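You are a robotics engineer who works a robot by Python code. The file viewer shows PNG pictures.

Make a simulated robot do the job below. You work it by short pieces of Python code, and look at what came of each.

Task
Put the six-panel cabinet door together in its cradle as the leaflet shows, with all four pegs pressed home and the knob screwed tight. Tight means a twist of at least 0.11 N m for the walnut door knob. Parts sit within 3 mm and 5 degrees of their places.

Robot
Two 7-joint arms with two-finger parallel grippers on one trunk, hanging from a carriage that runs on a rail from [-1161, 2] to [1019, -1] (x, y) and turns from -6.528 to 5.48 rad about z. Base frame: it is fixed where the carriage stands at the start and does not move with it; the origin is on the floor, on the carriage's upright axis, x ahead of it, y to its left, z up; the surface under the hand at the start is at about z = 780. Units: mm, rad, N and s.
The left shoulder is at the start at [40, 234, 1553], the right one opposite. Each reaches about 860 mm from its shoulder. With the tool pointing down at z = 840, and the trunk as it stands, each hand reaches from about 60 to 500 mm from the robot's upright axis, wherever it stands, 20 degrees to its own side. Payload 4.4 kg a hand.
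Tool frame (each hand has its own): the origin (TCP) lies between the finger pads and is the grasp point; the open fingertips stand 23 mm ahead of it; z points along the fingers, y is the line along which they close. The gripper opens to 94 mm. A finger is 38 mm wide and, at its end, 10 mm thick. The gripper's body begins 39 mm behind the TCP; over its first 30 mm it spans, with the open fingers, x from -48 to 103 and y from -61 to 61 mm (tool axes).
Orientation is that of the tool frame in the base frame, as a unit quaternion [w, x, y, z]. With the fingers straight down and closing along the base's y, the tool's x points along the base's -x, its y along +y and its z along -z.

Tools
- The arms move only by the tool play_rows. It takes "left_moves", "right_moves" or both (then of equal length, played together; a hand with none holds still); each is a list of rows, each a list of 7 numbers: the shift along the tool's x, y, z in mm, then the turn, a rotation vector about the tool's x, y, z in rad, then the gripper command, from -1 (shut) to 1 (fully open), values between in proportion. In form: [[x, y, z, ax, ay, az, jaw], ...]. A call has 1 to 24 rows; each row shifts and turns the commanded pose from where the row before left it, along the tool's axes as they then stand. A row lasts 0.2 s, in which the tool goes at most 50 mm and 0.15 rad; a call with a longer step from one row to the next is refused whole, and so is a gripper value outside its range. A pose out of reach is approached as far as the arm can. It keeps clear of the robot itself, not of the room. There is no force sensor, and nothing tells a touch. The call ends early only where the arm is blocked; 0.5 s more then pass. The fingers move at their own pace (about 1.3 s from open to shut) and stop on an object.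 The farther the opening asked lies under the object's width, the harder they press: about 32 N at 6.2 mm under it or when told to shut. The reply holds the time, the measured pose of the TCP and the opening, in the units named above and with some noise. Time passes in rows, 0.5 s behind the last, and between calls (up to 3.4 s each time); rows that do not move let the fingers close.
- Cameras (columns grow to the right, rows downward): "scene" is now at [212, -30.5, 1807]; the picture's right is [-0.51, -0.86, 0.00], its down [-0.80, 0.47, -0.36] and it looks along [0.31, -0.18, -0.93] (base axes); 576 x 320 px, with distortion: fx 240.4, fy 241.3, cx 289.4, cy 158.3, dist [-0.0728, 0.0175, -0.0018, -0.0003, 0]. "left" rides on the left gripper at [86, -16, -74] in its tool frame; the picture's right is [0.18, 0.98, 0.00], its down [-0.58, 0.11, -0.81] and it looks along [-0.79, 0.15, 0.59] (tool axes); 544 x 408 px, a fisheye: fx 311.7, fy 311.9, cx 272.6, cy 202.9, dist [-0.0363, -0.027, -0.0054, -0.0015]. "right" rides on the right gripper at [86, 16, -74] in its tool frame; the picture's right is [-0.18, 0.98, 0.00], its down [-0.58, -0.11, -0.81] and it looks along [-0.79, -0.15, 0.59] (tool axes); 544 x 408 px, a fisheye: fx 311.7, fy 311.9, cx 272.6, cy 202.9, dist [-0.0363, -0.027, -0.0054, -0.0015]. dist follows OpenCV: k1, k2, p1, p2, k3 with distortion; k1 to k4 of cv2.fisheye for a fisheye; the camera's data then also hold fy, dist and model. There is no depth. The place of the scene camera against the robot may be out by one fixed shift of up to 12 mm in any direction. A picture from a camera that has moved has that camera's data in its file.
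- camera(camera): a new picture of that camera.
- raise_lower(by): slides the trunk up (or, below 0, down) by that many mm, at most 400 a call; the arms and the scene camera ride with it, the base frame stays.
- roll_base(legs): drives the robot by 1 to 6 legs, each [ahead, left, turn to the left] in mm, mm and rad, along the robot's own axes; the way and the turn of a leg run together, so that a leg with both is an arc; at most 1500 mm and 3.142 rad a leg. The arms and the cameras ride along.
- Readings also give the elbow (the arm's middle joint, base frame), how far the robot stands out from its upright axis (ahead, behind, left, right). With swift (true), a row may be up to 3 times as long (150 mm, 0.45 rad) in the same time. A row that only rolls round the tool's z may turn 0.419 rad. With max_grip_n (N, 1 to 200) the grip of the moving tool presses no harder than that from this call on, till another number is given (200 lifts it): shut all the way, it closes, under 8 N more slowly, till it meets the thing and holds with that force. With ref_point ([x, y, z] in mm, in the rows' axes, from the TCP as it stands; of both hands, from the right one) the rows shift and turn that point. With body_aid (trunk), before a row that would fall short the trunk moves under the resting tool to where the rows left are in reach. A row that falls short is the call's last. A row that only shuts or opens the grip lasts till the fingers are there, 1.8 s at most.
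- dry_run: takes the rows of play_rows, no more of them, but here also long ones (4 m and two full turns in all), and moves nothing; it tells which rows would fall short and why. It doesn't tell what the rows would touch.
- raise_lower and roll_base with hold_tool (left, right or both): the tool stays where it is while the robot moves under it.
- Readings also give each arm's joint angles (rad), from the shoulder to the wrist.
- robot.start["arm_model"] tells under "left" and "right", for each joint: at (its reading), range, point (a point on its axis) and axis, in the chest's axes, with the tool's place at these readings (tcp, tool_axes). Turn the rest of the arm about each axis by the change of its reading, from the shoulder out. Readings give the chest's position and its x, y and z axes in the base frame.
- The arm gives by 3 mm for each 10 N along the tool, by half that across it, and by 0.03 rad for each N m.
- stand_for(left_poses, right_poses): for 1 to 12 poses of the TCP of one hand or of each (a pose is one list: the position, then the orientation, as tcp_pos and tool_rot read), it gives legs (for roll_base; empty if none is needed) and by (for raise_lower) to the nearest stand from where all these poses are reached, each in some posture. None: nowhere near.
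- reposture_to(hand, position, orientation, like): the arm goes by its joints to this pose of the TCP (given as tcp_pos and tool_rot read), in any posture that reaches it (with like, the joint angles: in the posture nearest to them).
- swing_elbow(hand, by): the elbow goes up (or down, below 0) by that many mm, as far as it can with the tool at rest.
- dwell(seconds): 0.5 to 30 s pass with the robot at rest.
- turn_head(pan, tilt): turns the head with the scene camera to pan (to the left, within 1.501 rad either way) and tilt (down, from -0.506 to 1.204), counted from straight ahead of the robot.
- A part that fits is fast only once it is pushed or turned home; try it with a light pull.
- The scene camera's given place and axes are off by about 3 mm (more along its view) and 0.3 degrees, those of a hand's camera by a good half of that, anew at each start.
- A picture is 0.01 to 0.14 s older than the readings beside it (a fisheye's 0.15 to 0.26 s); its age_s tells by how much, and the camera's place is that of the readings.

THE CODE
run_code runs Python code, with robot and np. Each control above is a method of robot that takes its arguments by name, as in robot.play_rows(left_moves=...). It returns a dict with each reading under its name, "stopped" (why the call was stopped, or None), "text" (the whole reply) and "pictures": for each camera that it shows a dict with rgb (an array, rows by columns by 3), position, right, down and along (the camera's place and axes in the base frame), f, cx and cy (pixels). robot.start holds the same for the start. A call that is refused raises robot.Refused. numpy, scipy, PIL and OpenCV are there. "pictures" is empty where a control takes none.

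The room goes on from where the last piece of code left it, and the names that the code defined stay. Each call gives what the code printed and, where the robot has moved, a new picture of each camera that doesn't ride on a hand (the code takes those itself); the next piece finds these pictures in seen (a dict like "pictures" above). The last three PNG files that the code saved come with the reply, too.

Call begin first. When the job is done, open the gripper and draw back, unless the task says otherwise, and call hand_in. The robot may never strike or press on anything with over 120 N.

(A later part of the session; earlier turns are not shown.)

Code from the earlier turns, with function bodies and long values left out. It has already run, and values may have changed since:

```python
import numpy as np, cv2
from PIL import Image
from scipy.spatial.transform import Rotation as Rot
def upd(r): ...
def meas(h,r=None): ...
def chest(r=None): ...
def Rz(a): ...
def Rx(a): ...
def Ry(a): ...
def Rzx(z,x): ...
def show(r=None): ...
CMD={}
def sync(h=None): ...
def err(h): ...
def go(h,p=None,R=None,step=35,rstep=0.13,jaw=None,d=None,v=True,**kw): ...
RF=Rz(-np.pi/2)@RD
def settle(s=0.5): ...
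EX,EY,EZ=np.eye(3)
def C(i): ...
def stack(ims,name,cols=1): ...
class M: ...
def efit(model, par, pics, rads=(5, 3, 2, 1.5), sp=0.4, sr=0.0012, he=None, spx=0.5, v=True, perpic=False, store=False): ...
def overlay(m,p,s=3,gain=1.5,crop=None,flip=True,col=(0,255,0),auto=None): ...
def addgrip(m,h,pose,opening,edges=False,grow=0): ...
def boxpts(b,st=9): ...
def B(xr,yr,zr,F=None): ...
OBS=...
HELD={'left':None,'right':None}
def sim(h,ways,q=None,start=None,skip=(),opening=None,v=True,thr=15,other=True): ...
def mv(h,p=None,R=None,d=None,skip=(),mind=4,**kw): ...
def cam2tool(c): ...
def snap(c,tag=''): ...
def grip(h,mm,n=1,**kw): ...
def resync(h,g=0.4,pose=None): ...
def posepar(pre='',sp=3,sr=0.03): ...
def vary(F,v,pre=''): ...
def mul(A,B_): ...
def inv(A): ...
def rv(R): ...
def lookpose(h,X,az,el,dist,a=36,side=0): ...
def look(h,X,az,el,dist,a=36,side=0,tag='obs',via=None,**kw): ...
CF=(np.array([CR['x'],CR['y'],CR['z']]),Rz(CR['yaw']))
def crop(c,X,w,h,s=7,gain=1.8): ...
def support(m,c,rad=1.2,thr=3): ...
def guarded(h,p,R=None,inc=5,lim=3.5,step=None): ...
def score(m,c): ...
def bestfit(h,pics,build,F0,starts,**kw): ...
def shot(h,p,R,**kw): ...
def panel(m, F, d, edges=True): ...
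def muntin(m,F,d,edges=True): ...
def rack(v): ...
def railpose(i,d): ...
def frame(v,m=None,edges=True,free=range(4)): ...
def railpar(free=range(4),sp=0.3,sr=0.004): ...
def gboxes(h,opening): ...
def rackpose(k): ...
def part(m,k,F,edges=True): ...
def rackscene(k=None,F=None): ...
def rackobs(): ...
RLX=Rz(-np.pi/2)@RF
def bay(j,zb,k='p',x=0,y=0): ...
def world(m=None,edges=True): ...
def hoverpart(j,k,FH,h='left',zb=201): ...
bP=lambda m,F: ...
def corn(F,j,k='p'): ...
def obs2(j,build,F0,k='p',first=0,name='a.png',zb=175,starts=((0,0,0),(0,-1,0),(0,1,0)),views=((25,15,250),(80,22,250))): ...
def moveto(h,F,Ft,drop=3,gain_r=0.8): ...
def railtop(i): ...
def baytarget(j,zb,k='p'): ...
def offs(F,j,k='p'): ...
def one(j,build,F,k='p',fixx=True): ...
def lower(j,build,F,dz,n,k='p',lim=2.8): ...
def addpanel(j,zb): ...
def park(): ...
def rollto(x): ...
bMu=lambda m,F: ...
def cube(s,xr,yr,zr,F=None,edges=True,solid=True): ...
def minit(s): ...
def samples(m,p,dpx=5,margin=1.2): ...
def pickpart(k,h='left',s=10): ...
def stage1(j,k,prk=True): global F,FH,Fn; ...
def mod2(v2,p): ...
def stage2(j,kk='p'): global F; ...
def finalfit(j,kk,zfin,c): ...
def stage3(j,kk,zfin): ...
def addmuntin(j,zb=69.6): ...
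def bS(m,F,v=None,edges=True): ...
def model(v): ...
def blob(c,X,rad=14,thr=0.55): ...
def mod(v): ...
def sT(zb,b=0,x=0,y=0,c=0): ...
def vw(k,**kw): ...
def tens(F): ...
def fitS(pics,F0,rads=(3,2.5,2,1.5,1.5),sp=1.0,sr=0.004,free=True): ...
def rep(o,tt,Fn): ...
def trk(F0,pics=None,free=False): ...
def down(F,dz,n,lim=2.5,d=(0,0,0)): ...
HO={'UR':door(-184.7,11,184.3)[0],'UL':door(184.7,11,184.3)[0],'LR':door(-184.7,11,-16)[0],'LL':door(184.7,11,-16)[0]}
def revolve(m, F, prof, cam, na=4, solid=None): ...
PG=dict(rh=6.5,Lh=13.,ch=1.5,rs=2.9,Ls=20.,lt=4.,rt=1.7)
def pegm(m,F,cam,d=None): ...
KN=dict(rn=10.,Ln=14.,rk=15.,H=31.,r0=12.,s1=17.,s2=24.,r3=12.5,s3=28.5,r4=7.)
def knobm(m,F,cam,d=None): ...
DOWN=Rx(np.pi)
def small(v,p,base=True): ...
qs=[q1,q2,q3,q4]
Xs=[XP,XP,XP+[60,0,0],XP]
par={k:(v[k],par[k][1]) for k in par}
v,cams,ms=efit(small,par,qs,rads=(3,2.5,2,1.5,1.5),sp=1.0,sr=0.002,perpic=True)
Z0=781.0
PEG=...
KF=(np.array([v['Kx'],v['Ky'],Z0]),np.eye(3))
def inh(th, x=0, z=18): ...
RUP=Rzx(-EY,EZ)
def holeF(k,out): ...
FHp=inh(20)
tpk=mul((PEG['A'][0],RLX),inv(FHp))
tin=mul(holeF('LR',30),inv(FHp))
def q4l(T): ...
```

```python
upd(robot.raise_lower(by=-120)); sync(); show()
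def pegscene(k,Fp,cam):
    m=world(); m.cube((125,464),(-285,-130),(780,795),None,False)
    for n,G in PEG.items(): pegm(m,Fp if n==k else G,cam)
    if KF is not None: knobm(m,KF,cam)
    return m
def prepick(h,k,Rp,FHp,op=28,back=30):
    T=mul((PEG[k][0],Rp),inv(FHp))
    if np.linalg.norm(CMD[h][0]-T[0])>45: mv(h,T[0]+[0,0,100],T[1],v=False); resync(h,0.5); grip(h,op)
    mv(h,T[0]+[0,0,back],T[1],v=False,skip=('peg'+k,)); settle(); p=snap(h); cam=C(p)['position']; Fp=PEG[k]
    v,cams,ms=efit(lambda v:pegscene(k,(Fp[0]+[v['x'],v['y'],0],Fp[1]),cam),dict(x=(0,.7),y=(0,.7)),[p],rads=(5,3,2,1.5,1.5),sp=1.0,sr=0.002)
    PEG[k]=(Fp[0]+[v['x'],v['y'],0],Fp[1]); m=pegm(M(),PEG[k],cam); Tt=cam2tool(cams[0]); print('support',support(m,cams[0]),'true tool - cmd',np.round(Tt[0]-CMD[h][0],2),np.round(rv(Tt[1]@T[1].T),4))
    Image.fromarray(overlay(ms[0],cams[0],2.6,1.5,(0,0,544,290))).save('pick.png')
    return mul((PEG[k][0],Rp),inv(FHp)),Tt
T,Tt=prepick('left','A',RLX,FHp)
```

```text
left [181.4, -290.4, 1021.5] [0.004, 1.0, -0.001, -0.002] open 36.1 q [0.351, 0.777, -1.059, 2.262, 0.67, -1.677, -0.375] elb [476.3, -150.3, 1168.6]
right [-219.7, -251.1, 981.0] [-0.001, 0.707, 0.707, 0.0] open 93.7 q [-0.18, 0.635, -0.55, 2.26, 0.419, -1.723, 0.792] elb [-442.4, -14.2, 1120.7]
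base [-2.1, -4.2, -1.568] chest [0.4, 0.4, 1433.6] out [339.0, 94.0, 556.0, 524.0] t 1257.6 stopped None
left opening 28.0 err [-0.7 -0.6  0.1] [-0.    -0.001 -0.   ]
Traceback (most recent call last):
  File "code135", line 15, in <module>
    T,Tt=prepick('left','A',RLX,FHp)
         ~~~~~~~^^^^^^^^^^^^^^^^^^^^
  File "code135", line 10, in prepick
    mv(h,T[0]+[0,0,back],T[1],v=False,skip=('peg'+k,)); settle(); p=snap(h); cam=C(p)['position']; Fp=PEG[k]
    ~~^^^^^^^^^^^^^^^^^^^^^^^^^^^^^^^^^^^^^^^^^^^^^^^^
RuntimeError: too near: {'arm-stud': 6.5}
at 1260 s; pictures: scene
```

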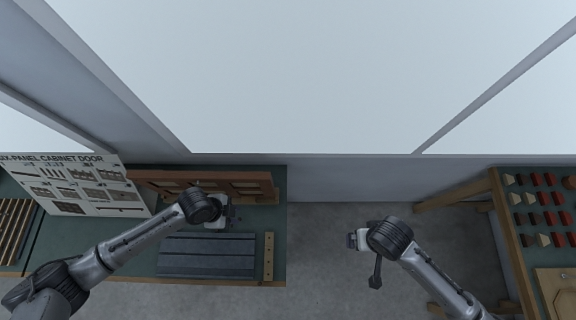

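```python
for ang in (25,40,55,120,150):
    Rp=Rz(np.radians(ang))@RLX; T=mul((PEG['A'][0],Rp),inv(FHp)); print(ang); sim('left',[(T[0]+[0,0,100],T[1]),T],skip=('pegA',),opening=26,thr=40)
```

```text
25
  -> [ 188. -328.  921.] q [ 0.12  0.76 -0.88  1.95  0.66 -1.08 -0.27] e 0.0 {'hand-rail2': 30.8, 'hand-dm2': 37.0, 'hand-dm1': 35.5, 'hand-dp1_90': 39.8, 'hand-dp2_90': 36.8, 'hand-tstile': 32.8, 'arm-tstile': 24.3, 'hand-stud': 38.9, 'arm-stud': 19.6}
  -> [ 188. -328.  821.] q [ 0.11  0.64 -0.94  1.61  0.64 -0.86 -0.41] e 0.0 {'hand-table': 13.0, 'hand-cradle': 27.7, 'hand-blockR': 27.7, 'hand-stile': 37.5, 'hand-rack': 16.8, 'hand-rail2': 33.1, 'hand-dm2': 37.9, 'hand-dm1': 38.8, 'arm-stud': 33.3, 'hand-pegC': 6.2}
40
  -> [ 187. -326.  921.] q [ 0.04  0.71 -0.81  1.97  0.51 -1.11 -0.01] e 0.0 {'hand-rail2': 30.7, 'hand-dm2': 37.0, 'hand-dm1': 35.7, 'hand-dp1_90': 39.9, 'hand-dp2_90': 36.7, 'hand-tstile': 32.9, 'arm-tstile': 24.6, 'hand-stud': 39.3, 'arm-stud': 20.0}
  -> [ 187. -326.  821.] q [ 0.04  0.6  -0.86  1.64  0.48 -0.87 -0.11] e 0.0 {'hand-table': 13.0, 'hand-cradle': 26.6, 'hand-blockR': 27.7, 'hand-rack': 15.9, 'hand-rail2': 38.0, 'hand-dm1': 39.3, 'hand-pegC': 3.1}
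55
  -> [ 185. -325.  921.] q [-0.04  0.65 -0.73  2.    0.36 -1.17  0.23] e 0.0 {'hand-rail2': 30.6, 'hand-dm2': 36.9, 'hand-dm1': 35.8, 'hand-dp1_90': 39.9, 'hand-dp2_90': 36.6, 'hand-tstile': 32.8, 'arm-tstile': 24.8, 'hand-stud': 39.5, 'arm-stud': 20.2}
  -> [ 185. -325.  821.] q [-0.03  0.55 -0.78  1.66  0.32 -0.91  0.16] e 0.0 {'hand-table': 13.0, 'hand-cradle': 27.6, 'hand-blockR': 31.6, 'hand-rack': 17.1, 'hand-pegC': -0.4}
120
  -> [ 179. -325.  921.] q [-0.2   0.24 -0.47  1.97 -0.18 -1.5   1.04] e 0.0 {'hand-rail2': 30.0, 'hand-dm2': 36.5, 'hand-dm1': 35.3, 'hand-dp1_90': 39.5, 'hand-dp2_90': 36.1, 'hand-tstile': 32.4, 'arm-tstile': 24.2, 'hand-stud': 38.9, 'arm-stud': 19.7}
  -> [ 179. -325.  821.] q [-0.18  0.21 -0.49  1.64 -0.22 -1.21  1.11] e 0.0 {'hand-table': 13.0, 'hand-cradle': 28.3, 'hand-blockR': 28.3, 'hand-rack': 17.9, 'hand-pegblock': 39.6, 'hand-pegC': 6.9}
150
  -> [ 177. -327.  921.] q [-0.2   0.05 -0.36  1.91 -0.37 -1.64  1.37] e 0.0 {'hand-rail2': 29.7, 'hand-dm2': 36.4, 'hand-dm1': 35.2, 'hand-dp1_90': 39.4, 'hand-dp2_90': 35.8, 'hand-tstile': 32.3, 'arm-tstile': 24.2, 'hand-stud': 38.9, 'arm-stud': 19.7}
  -> [ 177. -327.  821.] q [-0.17  0.04 -0.36  1.57 -0.37 -1.35  1.48] e 0.0 {'hand-table': 13.0, 'hand-cradle': 27.1, 'hand-blockR': 27.8, 'hand-stile': 38.7, 'hand-rack': 16.3, 'hand-pegblock': 39.6, 'hand-rail2': 36.5, 'hand-dm2': 34.4, 'hand-pegC': 9.9}
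at 1260 s; pictures: none, as the robot has not moved
```

```python
Rp=Rz(np.radians(22))@RLX
T,Tt=prepick('left','A',Rp,FHp,op=25)
```

```text
left opening 25.0 err [-0.5  0.9 -0.6] [ 0.001  0.001 -0.003]
x=0.12(0.12)  y=-0.05(0.09)
   pic (460, 269, 0.3) dp [ 0.71  0.7  -0.14] [-1.4 -0.2  2.1]
support (0.9705882352941176, 68) true tool - cmd [ 0.2   0.22 -0.46] [ 0.0007  0.0024 -0.001 ]
at 1264 s; pictures: scene, pick.png
```

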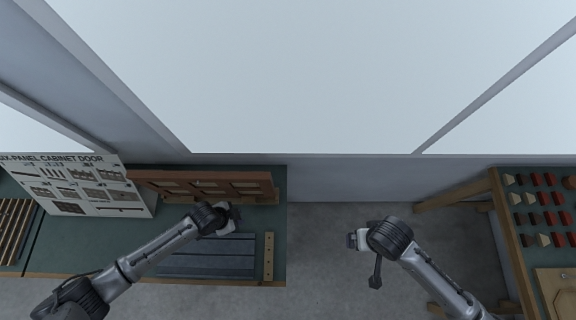

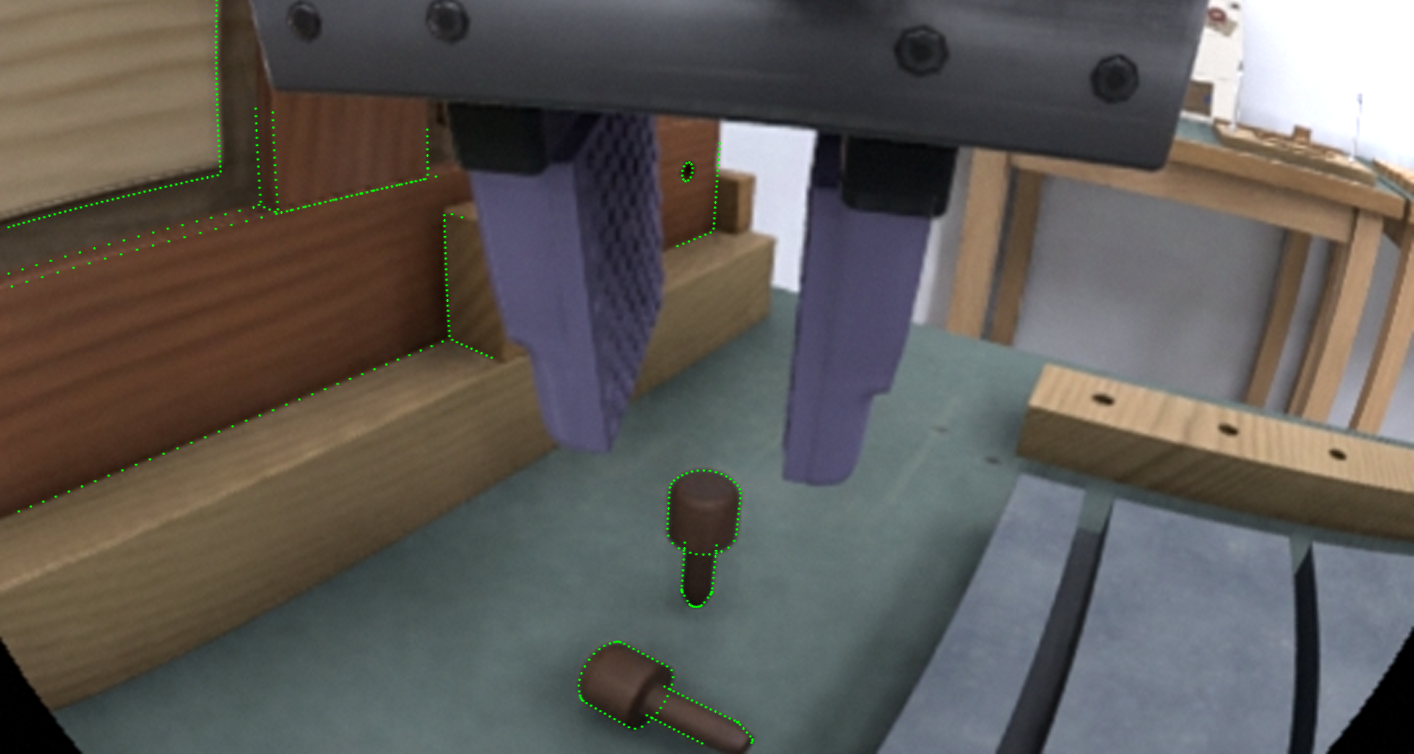

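```python
def pegin(h,FH0,p=None,sp=1.5,sr=0.03):
    p=p or snap(h); cam=C(p)['position']; Tc=cam2tool(C(p))
    v,cams,ms=efit(lambda v:pegm(M(),mul(Tc,vary(FH0,v)),cam),{**{k:(0,sp) for k in 'xyz'},**{k:(0,sr) for k in 'abc'}},[p],rads=(8,5,3,2,1.5),sp=1e-3,sr=1e-6,v=False)
    Fh=vary(FH0,v); print('in hand',np.round(Fh[0],2),'axis',np.round(Fh[1][:,2],3),'tip',np.round(Fh[0]+Fh[1][:,2]*PG['Ls'],2),'support',np.round(support(ms[0],cams[0]),2))
    return Fh,overlay(ms[0],cams[0],7,1.6,auto=(mul(Tc,Fh)[0],42,45))
def dopick(h,k,T,Tt,FH0):
    resync(h,1.0,Tt); go(h,T[0]+[0,0,16],T[1],v=False,step=8); guarded(h,T[0],inc=4); settle()
    F1,i1=pegin(h,FH0,sp=1.0,sr=0.003); dy=F1[0][1]
    assert abs(dy)<3
    if abs(dy)>0.8:
        go(h,d=T[1][:,1]*dy,step=2,v=False); settle(); F1,i1=pegin(h,FH0,sp=1.0,sr=0.003)
    grip(h,17); r=grip(h,0); settle(); assert 10<r[h+'_opening']<13.5
    F1=(F1[0]*[1,0,1],F1[1]); F2,i2=pegin(h,F1,sp=0.6,sr=0.02)
    go(h,d=[0,0,25],step=6,v=False); settle(); F3,i3=pegin(h,F1,sp=0.6,sr=0.02)
    PEG.pop(k); OBS.pop('peg'+k); HELD[h]=F3[0]+boxpts(((-3,3),(-3,3),(0,18)),3)@F3[1].T
    stack([i1,i2,i3],'a.png',3); return F3
FH=dopick('left','A',T,Tt,FHp); print(FHp[0],FHp[1][:,2])
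```

```text
left at [ 187.8 -328.   821.1] err [-2.   0.5 -0.6] [-0.002  0.001  0.003]
in hand [ 2.76 -0.36 22.99] axis [ 0.342 -0.     0.94 ] tip [ 8.87 -0.36 39.77] support [ 0.96 76.  ]
left opening 17.1 err [-0.6  0.9 -0.7] [-0.003  0.001  0.005]
left opening 11.2 err [-0.6  0.4 -0.7] [-0.003  0.001  0.005]
in hand [ 2.66  0.09 22.79] axis [0.345 0.01  0.939] tip [ 8.82  0.26 39.56] support [ 0.97 30.  ]
in hand [ 2.64  0.11 22.75] axis [0.344 0.007 0.939] tip [ 8.79  0.24 39.52] support [ 1. 30.]
[ 1.83257553  0.         23.03495988] [0.34202014 0.         0.93969262]
at 1271 s; pictures: scene, a.png
```

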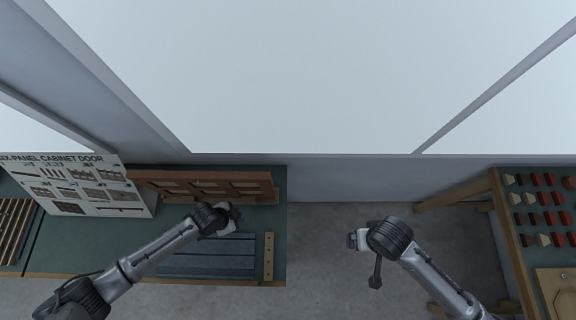

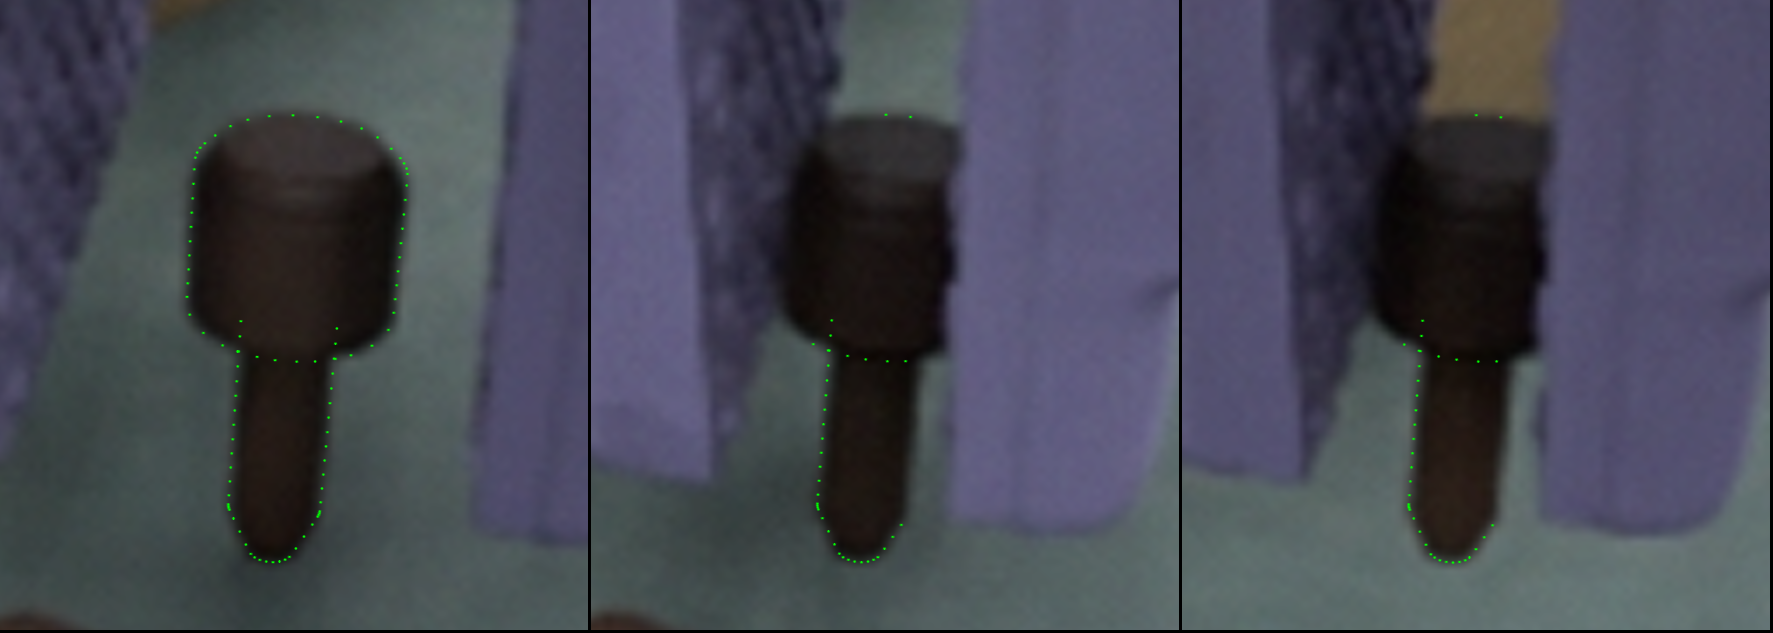

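```python
def bPg(m,F,cam): return pegm(m,F,cam)
def tohole(h,k,FH,out=28):
    tin=mul(holeF(k,out),inv(FH))
    mv(h,[CMD[h][0][0],max(CMD[h][0][1],-290),max(940,CMD[h][0][2])],v=False)
    mv(h,[tin[0][0],tin[0][1]+45,max(tin[0][2],930)],tin[1],v=False); resync(h,0.5)
    mv(h,tin[0]+[0,20,8],v=False); resync(h,0.5); mv(h,tin[0],tin[1],step=8,mind=2); settle()
tohole('left','LR',FH)
for az,el,d in ((75,12,190),(85,10,200),(65,5,190)):
    p,R=lookpose('right',HO['LR']+[0,10,0],az,el,d); print(np.round(p),np.round(R[:,2],2)); sim('right',[(p+[-40,20,60],R),(p,R)],thr=30)
lo=snap('left')
m=world(); pegm(m,mul(CMD['left'],FH),C(lo)['position'])
Image.fromarray(overlay(m,C(lo),2.6,1.5)).save('a.png')
```

```text
left cmd [  73.2 -356.5  839.8] err [ 0.3  0.7 -1.2] [-0.002 -0.002  0.004] open 11.2
[   7. -381.  874.] [ 0.66 -0.08 -0.74]
  -> [ -33. -361.  934.] q [ 0.3   0.53 -1.03  1.75  0.95 -0.84 -0.66] e 0.0 {}
  -> [   7. -381.  874.] q [ 0.33  0.36 -1.08  1.46  0.99 -0.74 -0.8 ] e 0.0 {'hand-stile': 30.0, 'hand-rail3': 23.5, 'other': 3.6}
[  -6. -392.  873.] [ 0.69  0.04 -0.72]
  -> [ -46. -372.  933.] q [ 0.34  0.53 -1.01  1.67  1.19 -0.9  -0.98] e 0.0 {}
  -> [  -6. -392.  873.] q [ 0.37  0.36 -1.04  1.38  1.23 -0.84 -1.14] e 0.0 {'hand-rail3': 29.1, 'other': 14.7}
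[   7. -368.  866.] [ 0.72 -0.22 -0.66]
  -> [ -33. -348.  926.] q [ 0.25  0.57 -1.09  1.77  0.83 -0.58 -0.45] e 0.0001 {}
  -> [   7. -368.  866.] q [ 0.31  0.41 -1.18  1.48  0.93 -0.46 -0.59] e 0.0001 {'other': 0.2}
at 1279 s; pictures: scene, a.png
```

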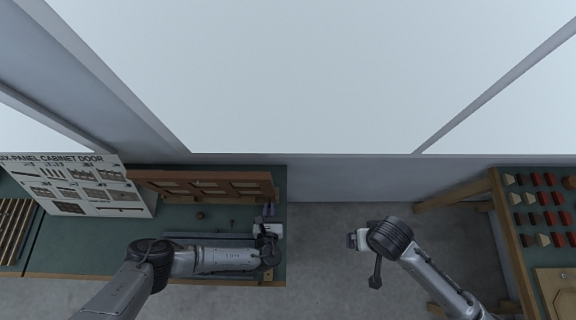

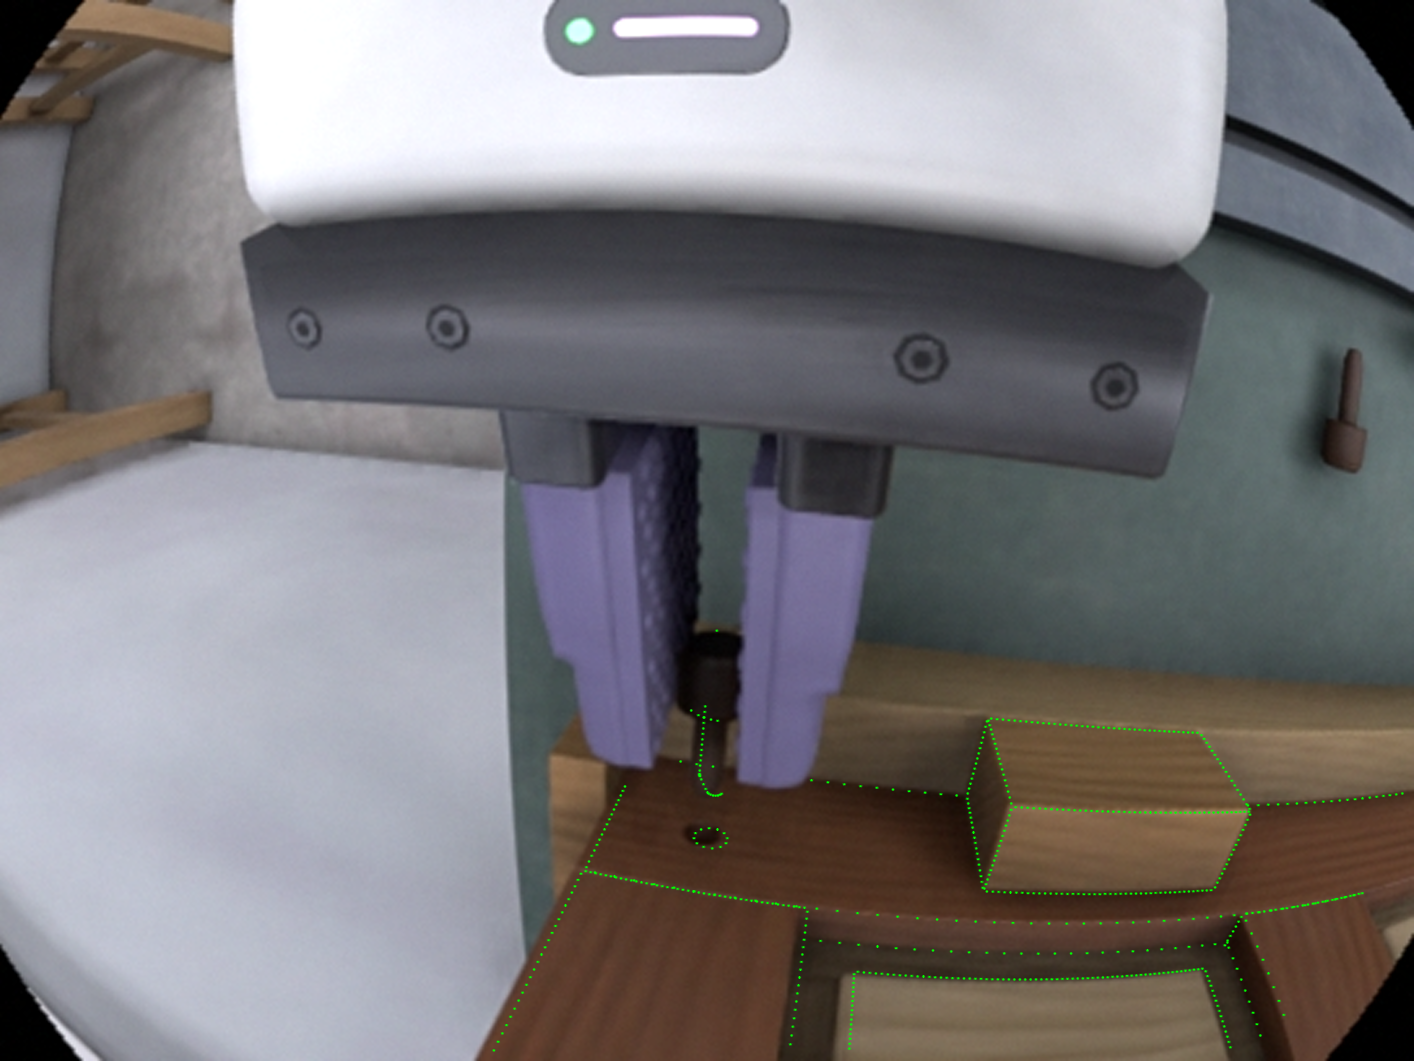

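```python
def fitpeg(pics,F0,rads=(5,3,2,1.5,1.5),sp=1.2,sr=0.01,build=None):
    build=build or pegm; cp={p['id']:C(p)['position'] for p in pics}
    def model(v_,p):
        m=world(); build(m,vary(F0,v_),cp[p['id']])
        for k in CMD:
            if p['cam']!=k: addgrip(m,k,p['tools'][k],p['opens'][k],grow=1.5)
        return m
    v_,cams,ms=efit(model,posepar('',sp,sr),pics,rads=rads,sp=1.2,sr=0.003,perpic=True,v=False)
    return vary(F0,v_),cams,ms
def tipoff(Fp,k):
    t=CF[1].T@(Fp[0]+Fp[1][:,2]*PG['Ls']-HO[k]); a=CF[1].T@Fp[1][:,2]
    print('  tip x %.2f z %.2f out %.2f | axis x %.3f z %.3f'%(t[0],t[2],t[1],a[0],a[2])); return t
def showpeg(cams,ms,k,name='a.png',s=9,w=48,h=40): stack([overlay(m,c,s,1.8,auto=(HO[k]+[0,10,0],w,h)) for m,c in zip(ms,cams)],name,2)
ro=look('right',HO['LR']+[0,10,0],72,10,222,via=[-70,-340,940],mind=10)
Fp,cams,ms=fitpeg([lo,ro],mul(CMD['left'],FH)); tipoff(Fp,'LR'); tipoff(mul(cam2tool(cams[0]),FH),'LR')
showpeg(cams,ms,'LR')
```

```text
tip x -0.26 z 0.03 out 8.81 | axis x 0.001 z 0.000
  tip x -0.27 z 0.58 out 9.17 | axis x 0.005 z 0.005
at 1284 s; pictures: scene, a.png
```

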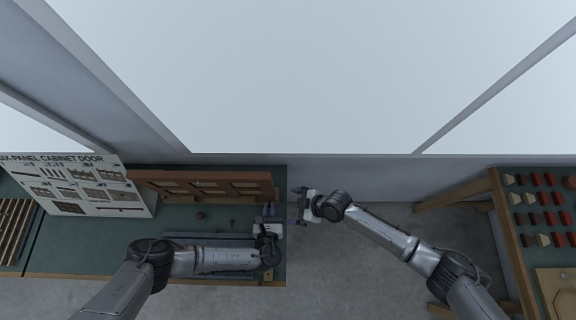

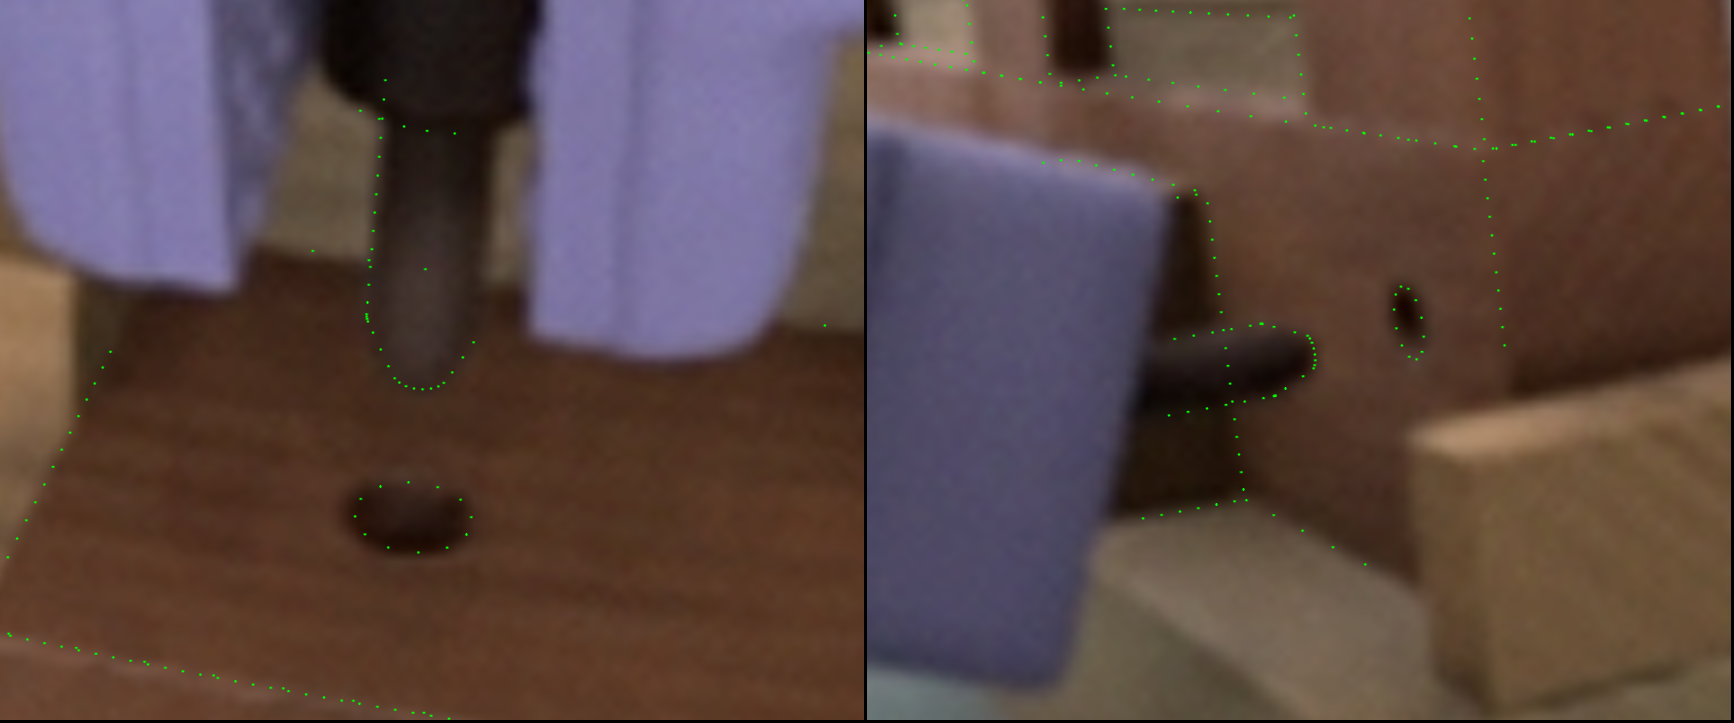

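```python
def pegstep(h,k,Fp,d,FH,obs='right'):
    m0=meas(h)[0]; go(h,d=CF[1]@np.array(d,float),step=2.5,v=False); settle(0.5)
    ps=[snap(h)]+([snap(obs)] if obs else [])
    Fp,cams,ms=fitpeg(ps,(Fp[0]+meas(h)[0]-m0,Fp[1]),rads=(4,3,2,1.5),sp=0.9); t=tipoff(Fp,k)
    t2=CF[1].T@(mul(cam2tool(cams[0]),FH)[0]-HO[k]); print('      own cam: head out %.2f (tip %.2f) x %.2f z %.2f | cmd y %.1f err'%(t2[1],t2[1]-PG['Ls'],t2[0],t2[2],CMD[h][0][1]),*err(h))
    LP[:]=[cams,ms]; return Fp,t,t2
LP=[]
Fp,t,t2=pegstep('left','LR',Fp,[0,-6.5,0],FH)
for i in range(6):
    corr=[-t[0]*0.7 if abs(t[0])>0.4 and i<2 else 0,-2.2,-t[2]*0.7 if abs(t[2])>0.4 and i<2 else 0]
    Fp,t,t2=pegstep('left','LR',Fp,corr,FH)
    if err('left')[0][1]>3.2: break
showpeg(*LP,'LR')
```

```text
tip x -0.39 z -0.04 out 2.55 | axis x 0.004 z -0.006
      own cam: head out 20.58 (tip 2.72) x -0.43 z 0.63 | cmd y -363.0 err [-1.3  1.6  0.3] [-0.002 -0.002  0.004]
  tip x 1.64 z -0.74 out -1.00 | axis x 0.004 z -0.007
      own cam: head out 18.58 (tip 0.72) x -0.44 z 0.57 | cmd y -365.2 err [ 0.6  0.7 -0.9] [-0.002 -0.002  0.004]
  tip x 0.82 z 0.40 out -5.58 | axis x 0.003 z -0.007
      own cam: head out 16.60 (tip -1.26) x -0.93 z 0.78 | cmd y -367.4 err [0.5 0.3 0.2] [-0.002 -0.002  0.004]
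  tip x 0.89 z 0.19 out -8.23 | axis x 0.003 z -0.008
      own cam: head out 14.62 (tip -3.24) x -0.54 z 0.78 | cmd y -369.6 err [ 1.   1.  -0.4] [-0.002 -0.002  0.004]
  tip x 1.29 z 0.16 out -9.44 | axis x 0.004 z -0.008
      own cam: head out 13.40 (tip -4.46) x -0.05 z 0.47 | cmd y -371.8 err [0.4 1.9 0.3] [-0.004 -0.002  0.006]
  tip x 3.20 z -0.95 out -11.78 | axis x 0.004 z -0.008
      own cam: head out 12.24 (tip -5.62) x -0.31 z 0.14 | cmd y -374.0 err [ 1.8  2.5 -2. ] [-0.001 -0.002  0.006]
  tip x 3.37 z 0.74 out -11.15 | axis x 0.004 z -0.008
      own cam: head out 11.70 (tip -6.16) x -0.09 z 0.27 | cmd y -376.2 err [1.5 5.1 0.4] [-0.004 -0.002  0.006]
at 1291 s; pictures: scene, a.png
```

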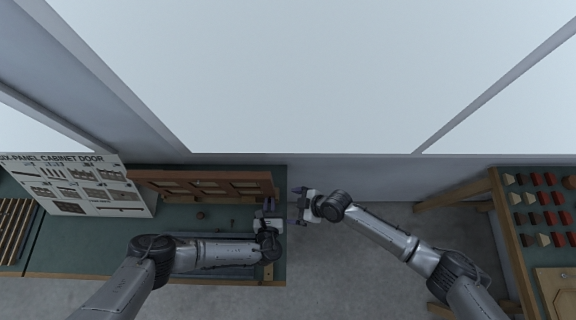

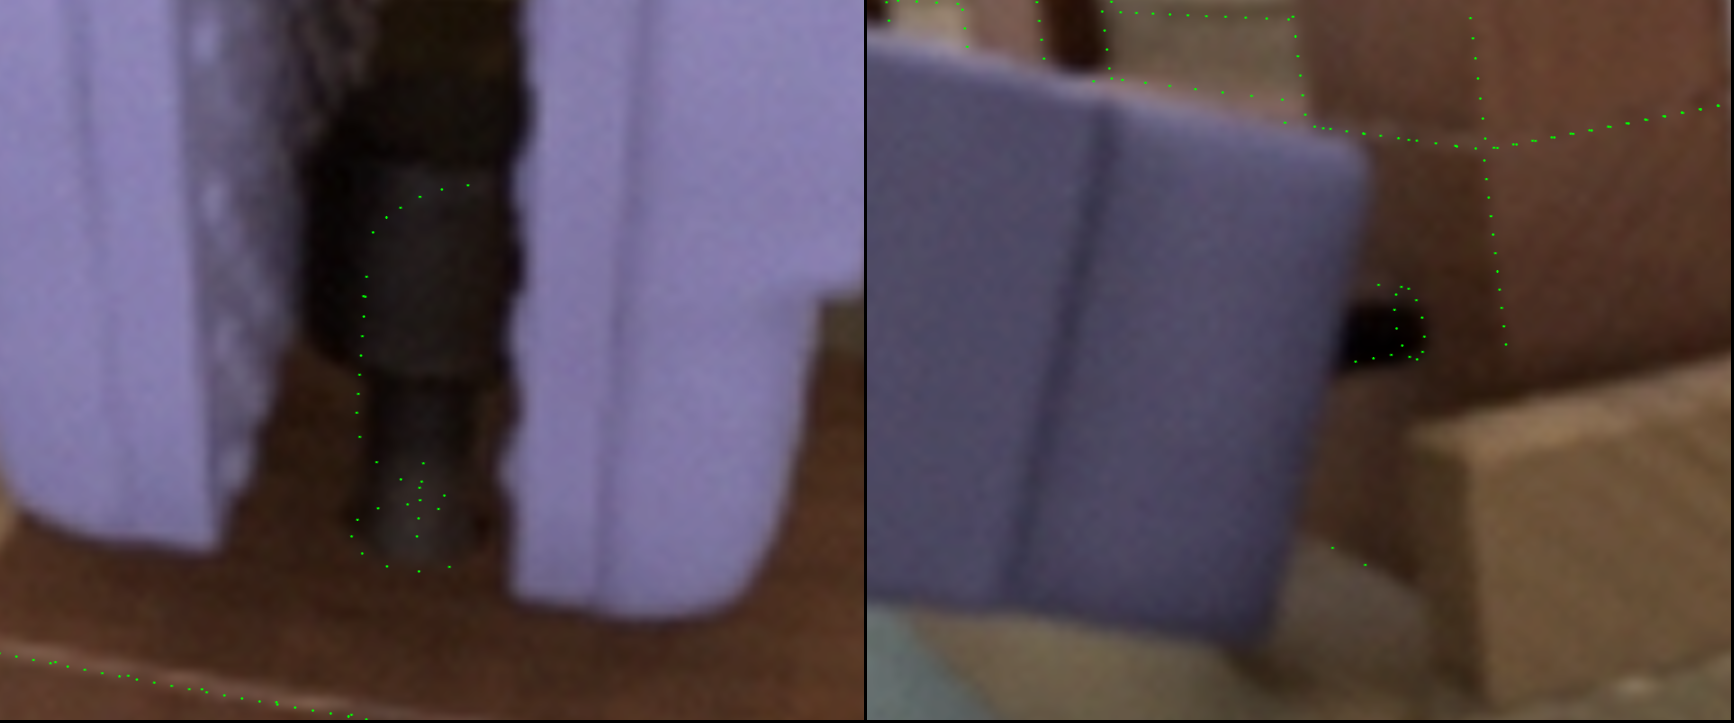

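```python
def camfit(p):
    def model(v_,p):
        m=world()
        for k in CMD:
            if p['cam']!=k: addgrip(m,k,p['tools'][k],p['opens'][k],grow=2)
        return m
    v_,cams,ms=efit(model,dict(dummy=(0,1)),[p],rads=(5,3,2,1.5),sp=1.2,sr=0.003,perpic=True,v=False); return cams[0],ms[0]
def own(h,k,FH,pt=None):
    p=snap(h); c_,m_=camfit(p); Tt=cam2tool(c_); t2=CF[1].T@(mul(Tt,FH)[0]-HO[k]); lag=CF[1].T@(Tt[0]-CMD[h][0])
    print('head out %.2f (tip %.2f) x %.2f z %.2f | cmd y %.1f lag'%(t2[1],t2[1]-PG['Ls'],t2[0],t2[2],CMD[h][0][1]),np.round(lag,1),'err',*err(h)); return t2,lag,c_
def push(h,k,FH,n,d=2,lim=9,stop=5.0):
    for i in range(n):
        go(h,d=CF[1]@np.array([0,-d,0.]),step=2.5,v=False); t2,lag,c_=own(h,k,FH)
        if lag[1]>lim or t2[1]<stop: break
    return t2,lag,c_
t2,lag,c_=push('left','LR',FH,6)
ro=snap('right'); stack([crop(c_,HO['LR']+[0,10,0],48,40,9,2.2),crop(ro,HO['LR']+[0,10,0],48,40,9,1.8)],'a.png',2)
```

```text
head out 9.91 (tip -7.95) x -0.51 z 0.98 | cmd y -378.2 lag [0.5 3.6 0.3] err [ 0.4  3.7 -0.3] [-0.004 -0.002  0.006]
head out 7.99 (tip -9.87) x -0.76 z 0.33 | cmd y -380.2 lag [ 0.2  3.7 -0.3] err [ 0.2  3.3 -1.6] [-0.002 -0.002  0.008]
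head out 6.89 (tip -10.97) x -0.41 z 1.07 | cmd y -382.2 lag [0.6 4.6 0.5] err [0.4 5.2 0. ] [ 0.001 -0.001  0.005]
head out 5.95 (tip -11.91) x -0.49 z 1.08 | cmd y -384.2 lag [0.5 5.7 0.5] err [ 0.4  7.2 -0.4] [ 0.003 -0.002  0.006]
head out 5.18 (tip -12.68) x -0.45 z 0.98 | cmd y -386.2 lag [0.6 6.9 0.4] err [ 0.4  8.7 -0.5] [-0.001 -0.001  0.003]
head out 4.79 (tip -13.08) x -0.57 z 0.66 | cmd y -388.2 lag [0.5 8.5 0.1] err [ 0.4 10.7 -0.5] [ 0.    -0.001  0.002]
at 1294 s; pictures: scene, a.png
```

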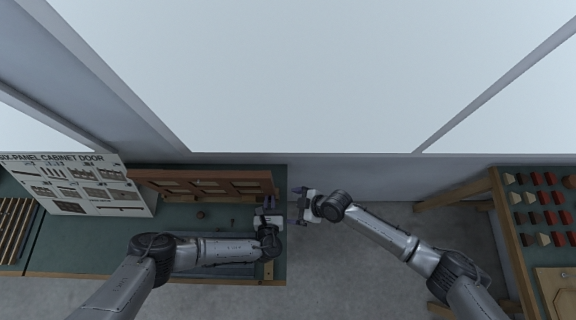

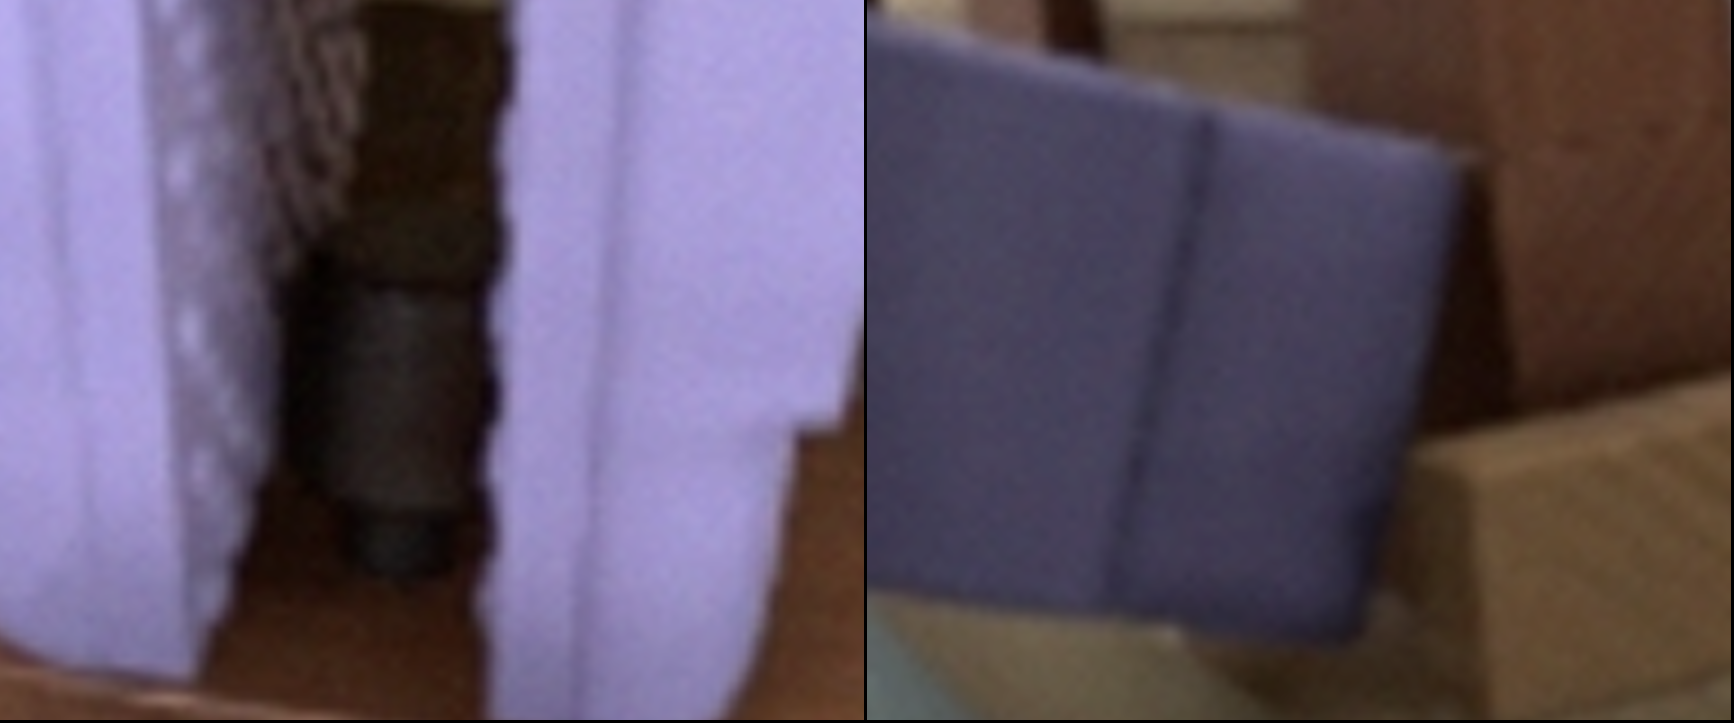

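```python
def pressfit(h,k,FH,lim=11,obs='right'):
    t2,lag,c_=own(h,k,FH); go(h,d=[0,max(0,lag[1]-0.5),0],step=3,v=False); settle(); grip(h,22); settle(); HELD[h]=None
    go(h,d=[0,19,0],step=5,v=False); settle(); a1=snap(h); b1=snap(obs) if obs else a1
    grip(h,0); settle(); ax=FH[1][:,2]; s=(23-FH[0][2])/ax[2]
    FHv=(FH[0]+ax*(s+PG['Lh']+(PG['rh']-PG['ch'])*abs(ax[0])/ax[2]),FH[1]); t2,lag,c_=own(h,k,FHv)
    prev=t2[1]
    for i in range(14):
        go(h,d=CF[1]@np.array([0,-2.,0.]),step=2.5,v=False); t2,lag,c_=own(h,k,FHv)
        if lag[1]>lim: break
    b2=snap(obs) if obs else a1
    go(h,d=[0,lag[1]+14,0],step=4,v=False); settle(); b3=snap(obs) if obs else snap(h); X=HO[k]+[0,10,0]
    stack([crop(a1,X,48,40,6,2.2),crop(b1,X,48,40,6,1.8),crop(b2,X,48,40,6,1.8),crop(b3,X,48,40,6,1.8)],'a.png',2); return b3
b3=pressfit('left','LR',FH)
```

```text
head out 4.80 (tip -13.06) x -0.58 z 0.67 | cmd y -388.2 lag [0.5 8.5 0.2] err [ 0.4 10.7 -0.5] [ 0.    -0.001  0.002]
left opening 20.7 err [3.  1.  0.7] [ 0.    -0.007  0.009]
left opening 0.0 err [1.5 0.7 1.2] [-0.002  0.001 -0.002]
head out 10.15 (tip -7.71) x -0.38 z 1.10 | cmd y -361.2 lag [ 0.9 -0.2  0.4] err [1.4 0.7 1.2] [-0.002  0.001 -0.002]
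head out 9.60 (tip -8.26) x -0.60 z 1.64 | cmd y -363.2 lag [0.6 1.2 1.2] err [1.7 1.8 1.5] [-0.002  0.001 -0.002]
head out 6.71 (tip -11.15) x -1.66 z 2.02 | cmd y -365.2 lag [-0.5  0.3  1.4] err [ 1.4  1.3 -0.1] [-0.002  0.001 -0.002]
head out 5.95 (tip -11.91) x -1.11 z 1.45 | cmd y -367.2 lag [0.1 1.6 0.9] err [ 1.1  0.1 -0.3] [-0.002  0.001 -0.002]
head out 4.46 (tip -13.40) x -0.86 z 1.83 | cmd y -369.2 lag [0.4 2.1 1.2] err [0.3 1.8 0.6] [-0.001  0.002 -0.003]
head out 3.70 (tip -14.16) x -0.50 z 0.87 | cmd y -371.2 lag [0.8 3.3 0.2] err [0.3 3.7 0.5] [0.002 0.001 0.002]
head out 3.22 (tip -14.65) x -0.78 z 1.52 | cmd y -373.2 lag [0.4 4.8 1. ] err [0.3 5.6 0.2] [ 0.001  0.002 -0.001]
head out 3.01 (tip -14.85) x -0.90 z 1.04 | cmd y -375.2 lag [0.2 6.6 0.4] err [-0.3  7.7 -0.4] [ 0.003  0.001 -0.   ]
head out 2.81 (tip -15.05) x -1.10 z 0.21 | cmd y -377.2 lag [ 0.1  8.4 -0.2] err [-0.5  9.2 -0.2] [ 0.005  0.001 -0.002]
head out 2.26 (tip -15.60) x -1.19 z 0.63 | cmd y -379.2 lag [-0.   9.9  0.1] err [-0.1 11.3  0.4] [ 0.005  0.001 -0.002]
head out -1.51 (tip -19.37) x -1.04 z 1.06 | cmd y -381.2 lag [0.1 8.1 0.5] err [ 1.   9.8 -1.3] [ 0.001  0.002 -0.001]
head out -2.01 (tip -19.87) x -0.98 z 0.82 | cmd y -383.2 lag [0.2 9.6 0.3] err [ 1.  11.8 -1.7] [ 0.001  0.002 -0.001]
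head out -2.02 (tip -19.88) x -0.99 z 0.56 | cmd y -385.2 lag [ 0.2 11.6  0.1] err [ 1.  13.7 -1.6] [ 0.003  0.001 -0.   ]
at 1308 s; pictures: scene, a.png
```

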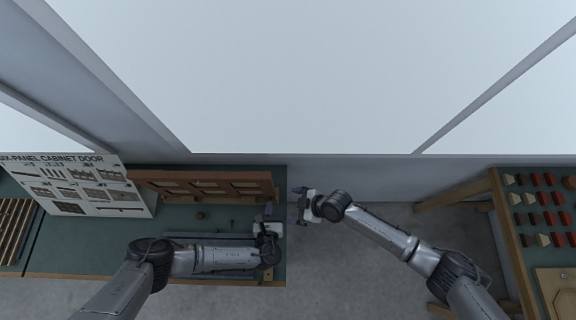

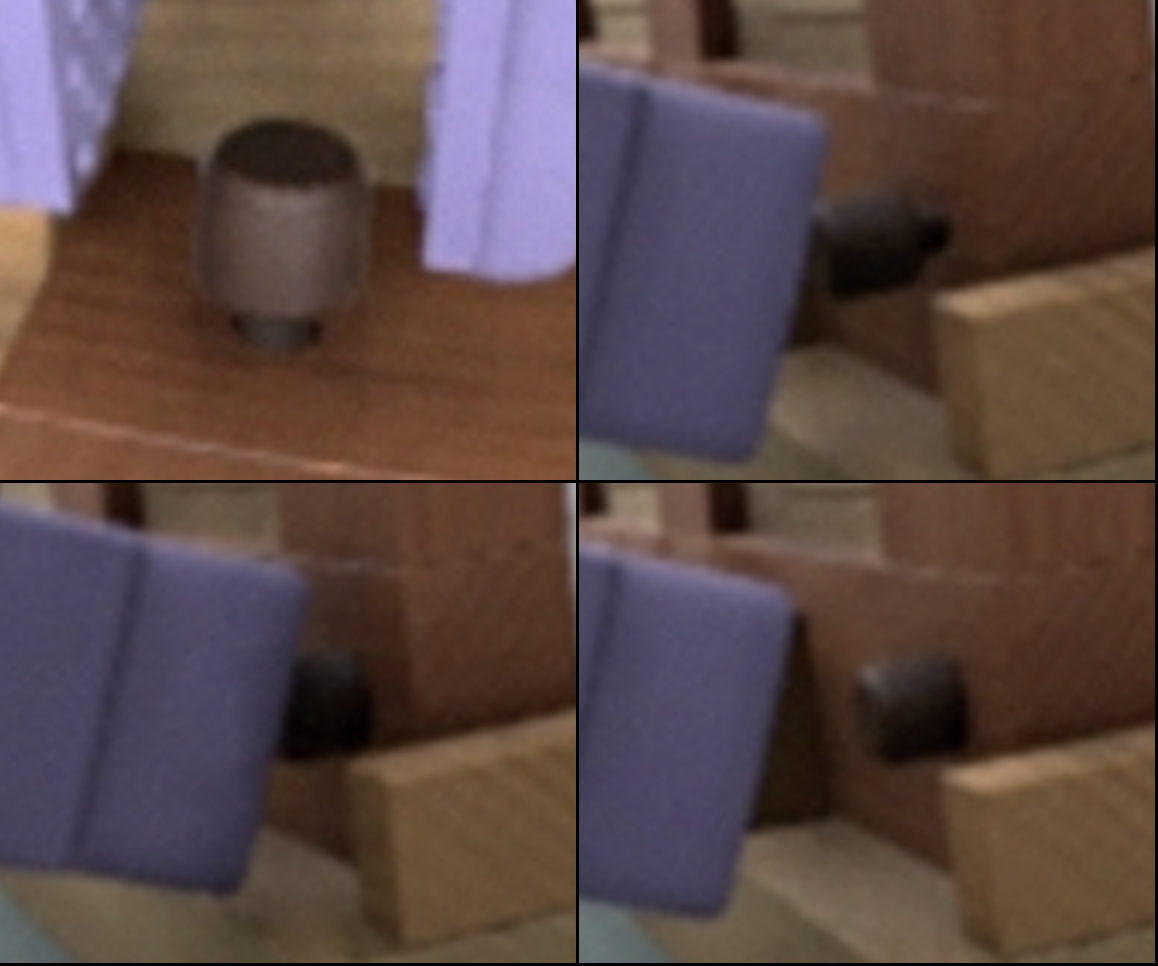

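```python
def checkpeg(k,pics):
    cp={p['id']:C(p)['position'] for p in pics}
    def model(v_,p):
        m=world(); pegm(m,holeF(k,v_['o']),cp[p['id']])
        for h in CMD:
            if p['cam']!=h: addgrip(m,h,p['tools'][h],p['opens'][h],grow=1.5)
        return m
    v_,cams,ms=efit(model,dict(o=(0.5,2)),pics,rads=(4,3,2,1.5,1.5),sp=1.2,sr=0.003,perpic=True,v=False); print(k,'head gap %.2f'%v_['o']); return cams,ms
go('left',d=[0,25,10],step=12,v=False); grip('left',30); settle()
pics=[snap('left'),snap('right')]; cams,ms=checkpeg('LR',pics); showpeg(cams,ms,'LR',s=7)
def addpeg(k): OBS['dpeg'+k]=B((-6.5,6.5),(-6.5,6.5),(-11,0),holeF(k,0))
addpeg('LR')
mv('right',[-90,-330,940],v=False); mv('right',[-220,-250,980],RF,v=False); resync('right',0.5)
mv('left',d=[20,30,90],v=False)
XD=PEG['D'][0]
Rp=Rz(np.radians(0))@RLX; T=mul((XD,Rp),inv(FHp))
sim('left',[([150,-250,950],RLX),(T[0]+[0,0,100],T[1]),T],skip=('pegD',),thr=30)
```

```text
left opening 29.9 err [ 0.  -0.2 -0.8] [ 0.001  0.001 -0.002]
LR head gap -0.51
  -> [ 150. -250.  950.] q [ 0.04  0.59 -0.91  2.13  0.38 -1.66 -0.55] e 0.0 {}
  -> [ 114. -118.  921.] q [-0.29  0.69 -0.97  2.2   0.28 -1.16 -0.51] e 0.0 {}
  -> [ 114. -118.  821.] q [-0.25  0.6  -1.    1.85  0.3  -0.91 -0.6 ] e 0.0 {'hand-table': 13.0, 'hand-rack': 0.9, 'hand-pegblock': 0.4}
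at 1316 s; pictures: scene, a.png
```

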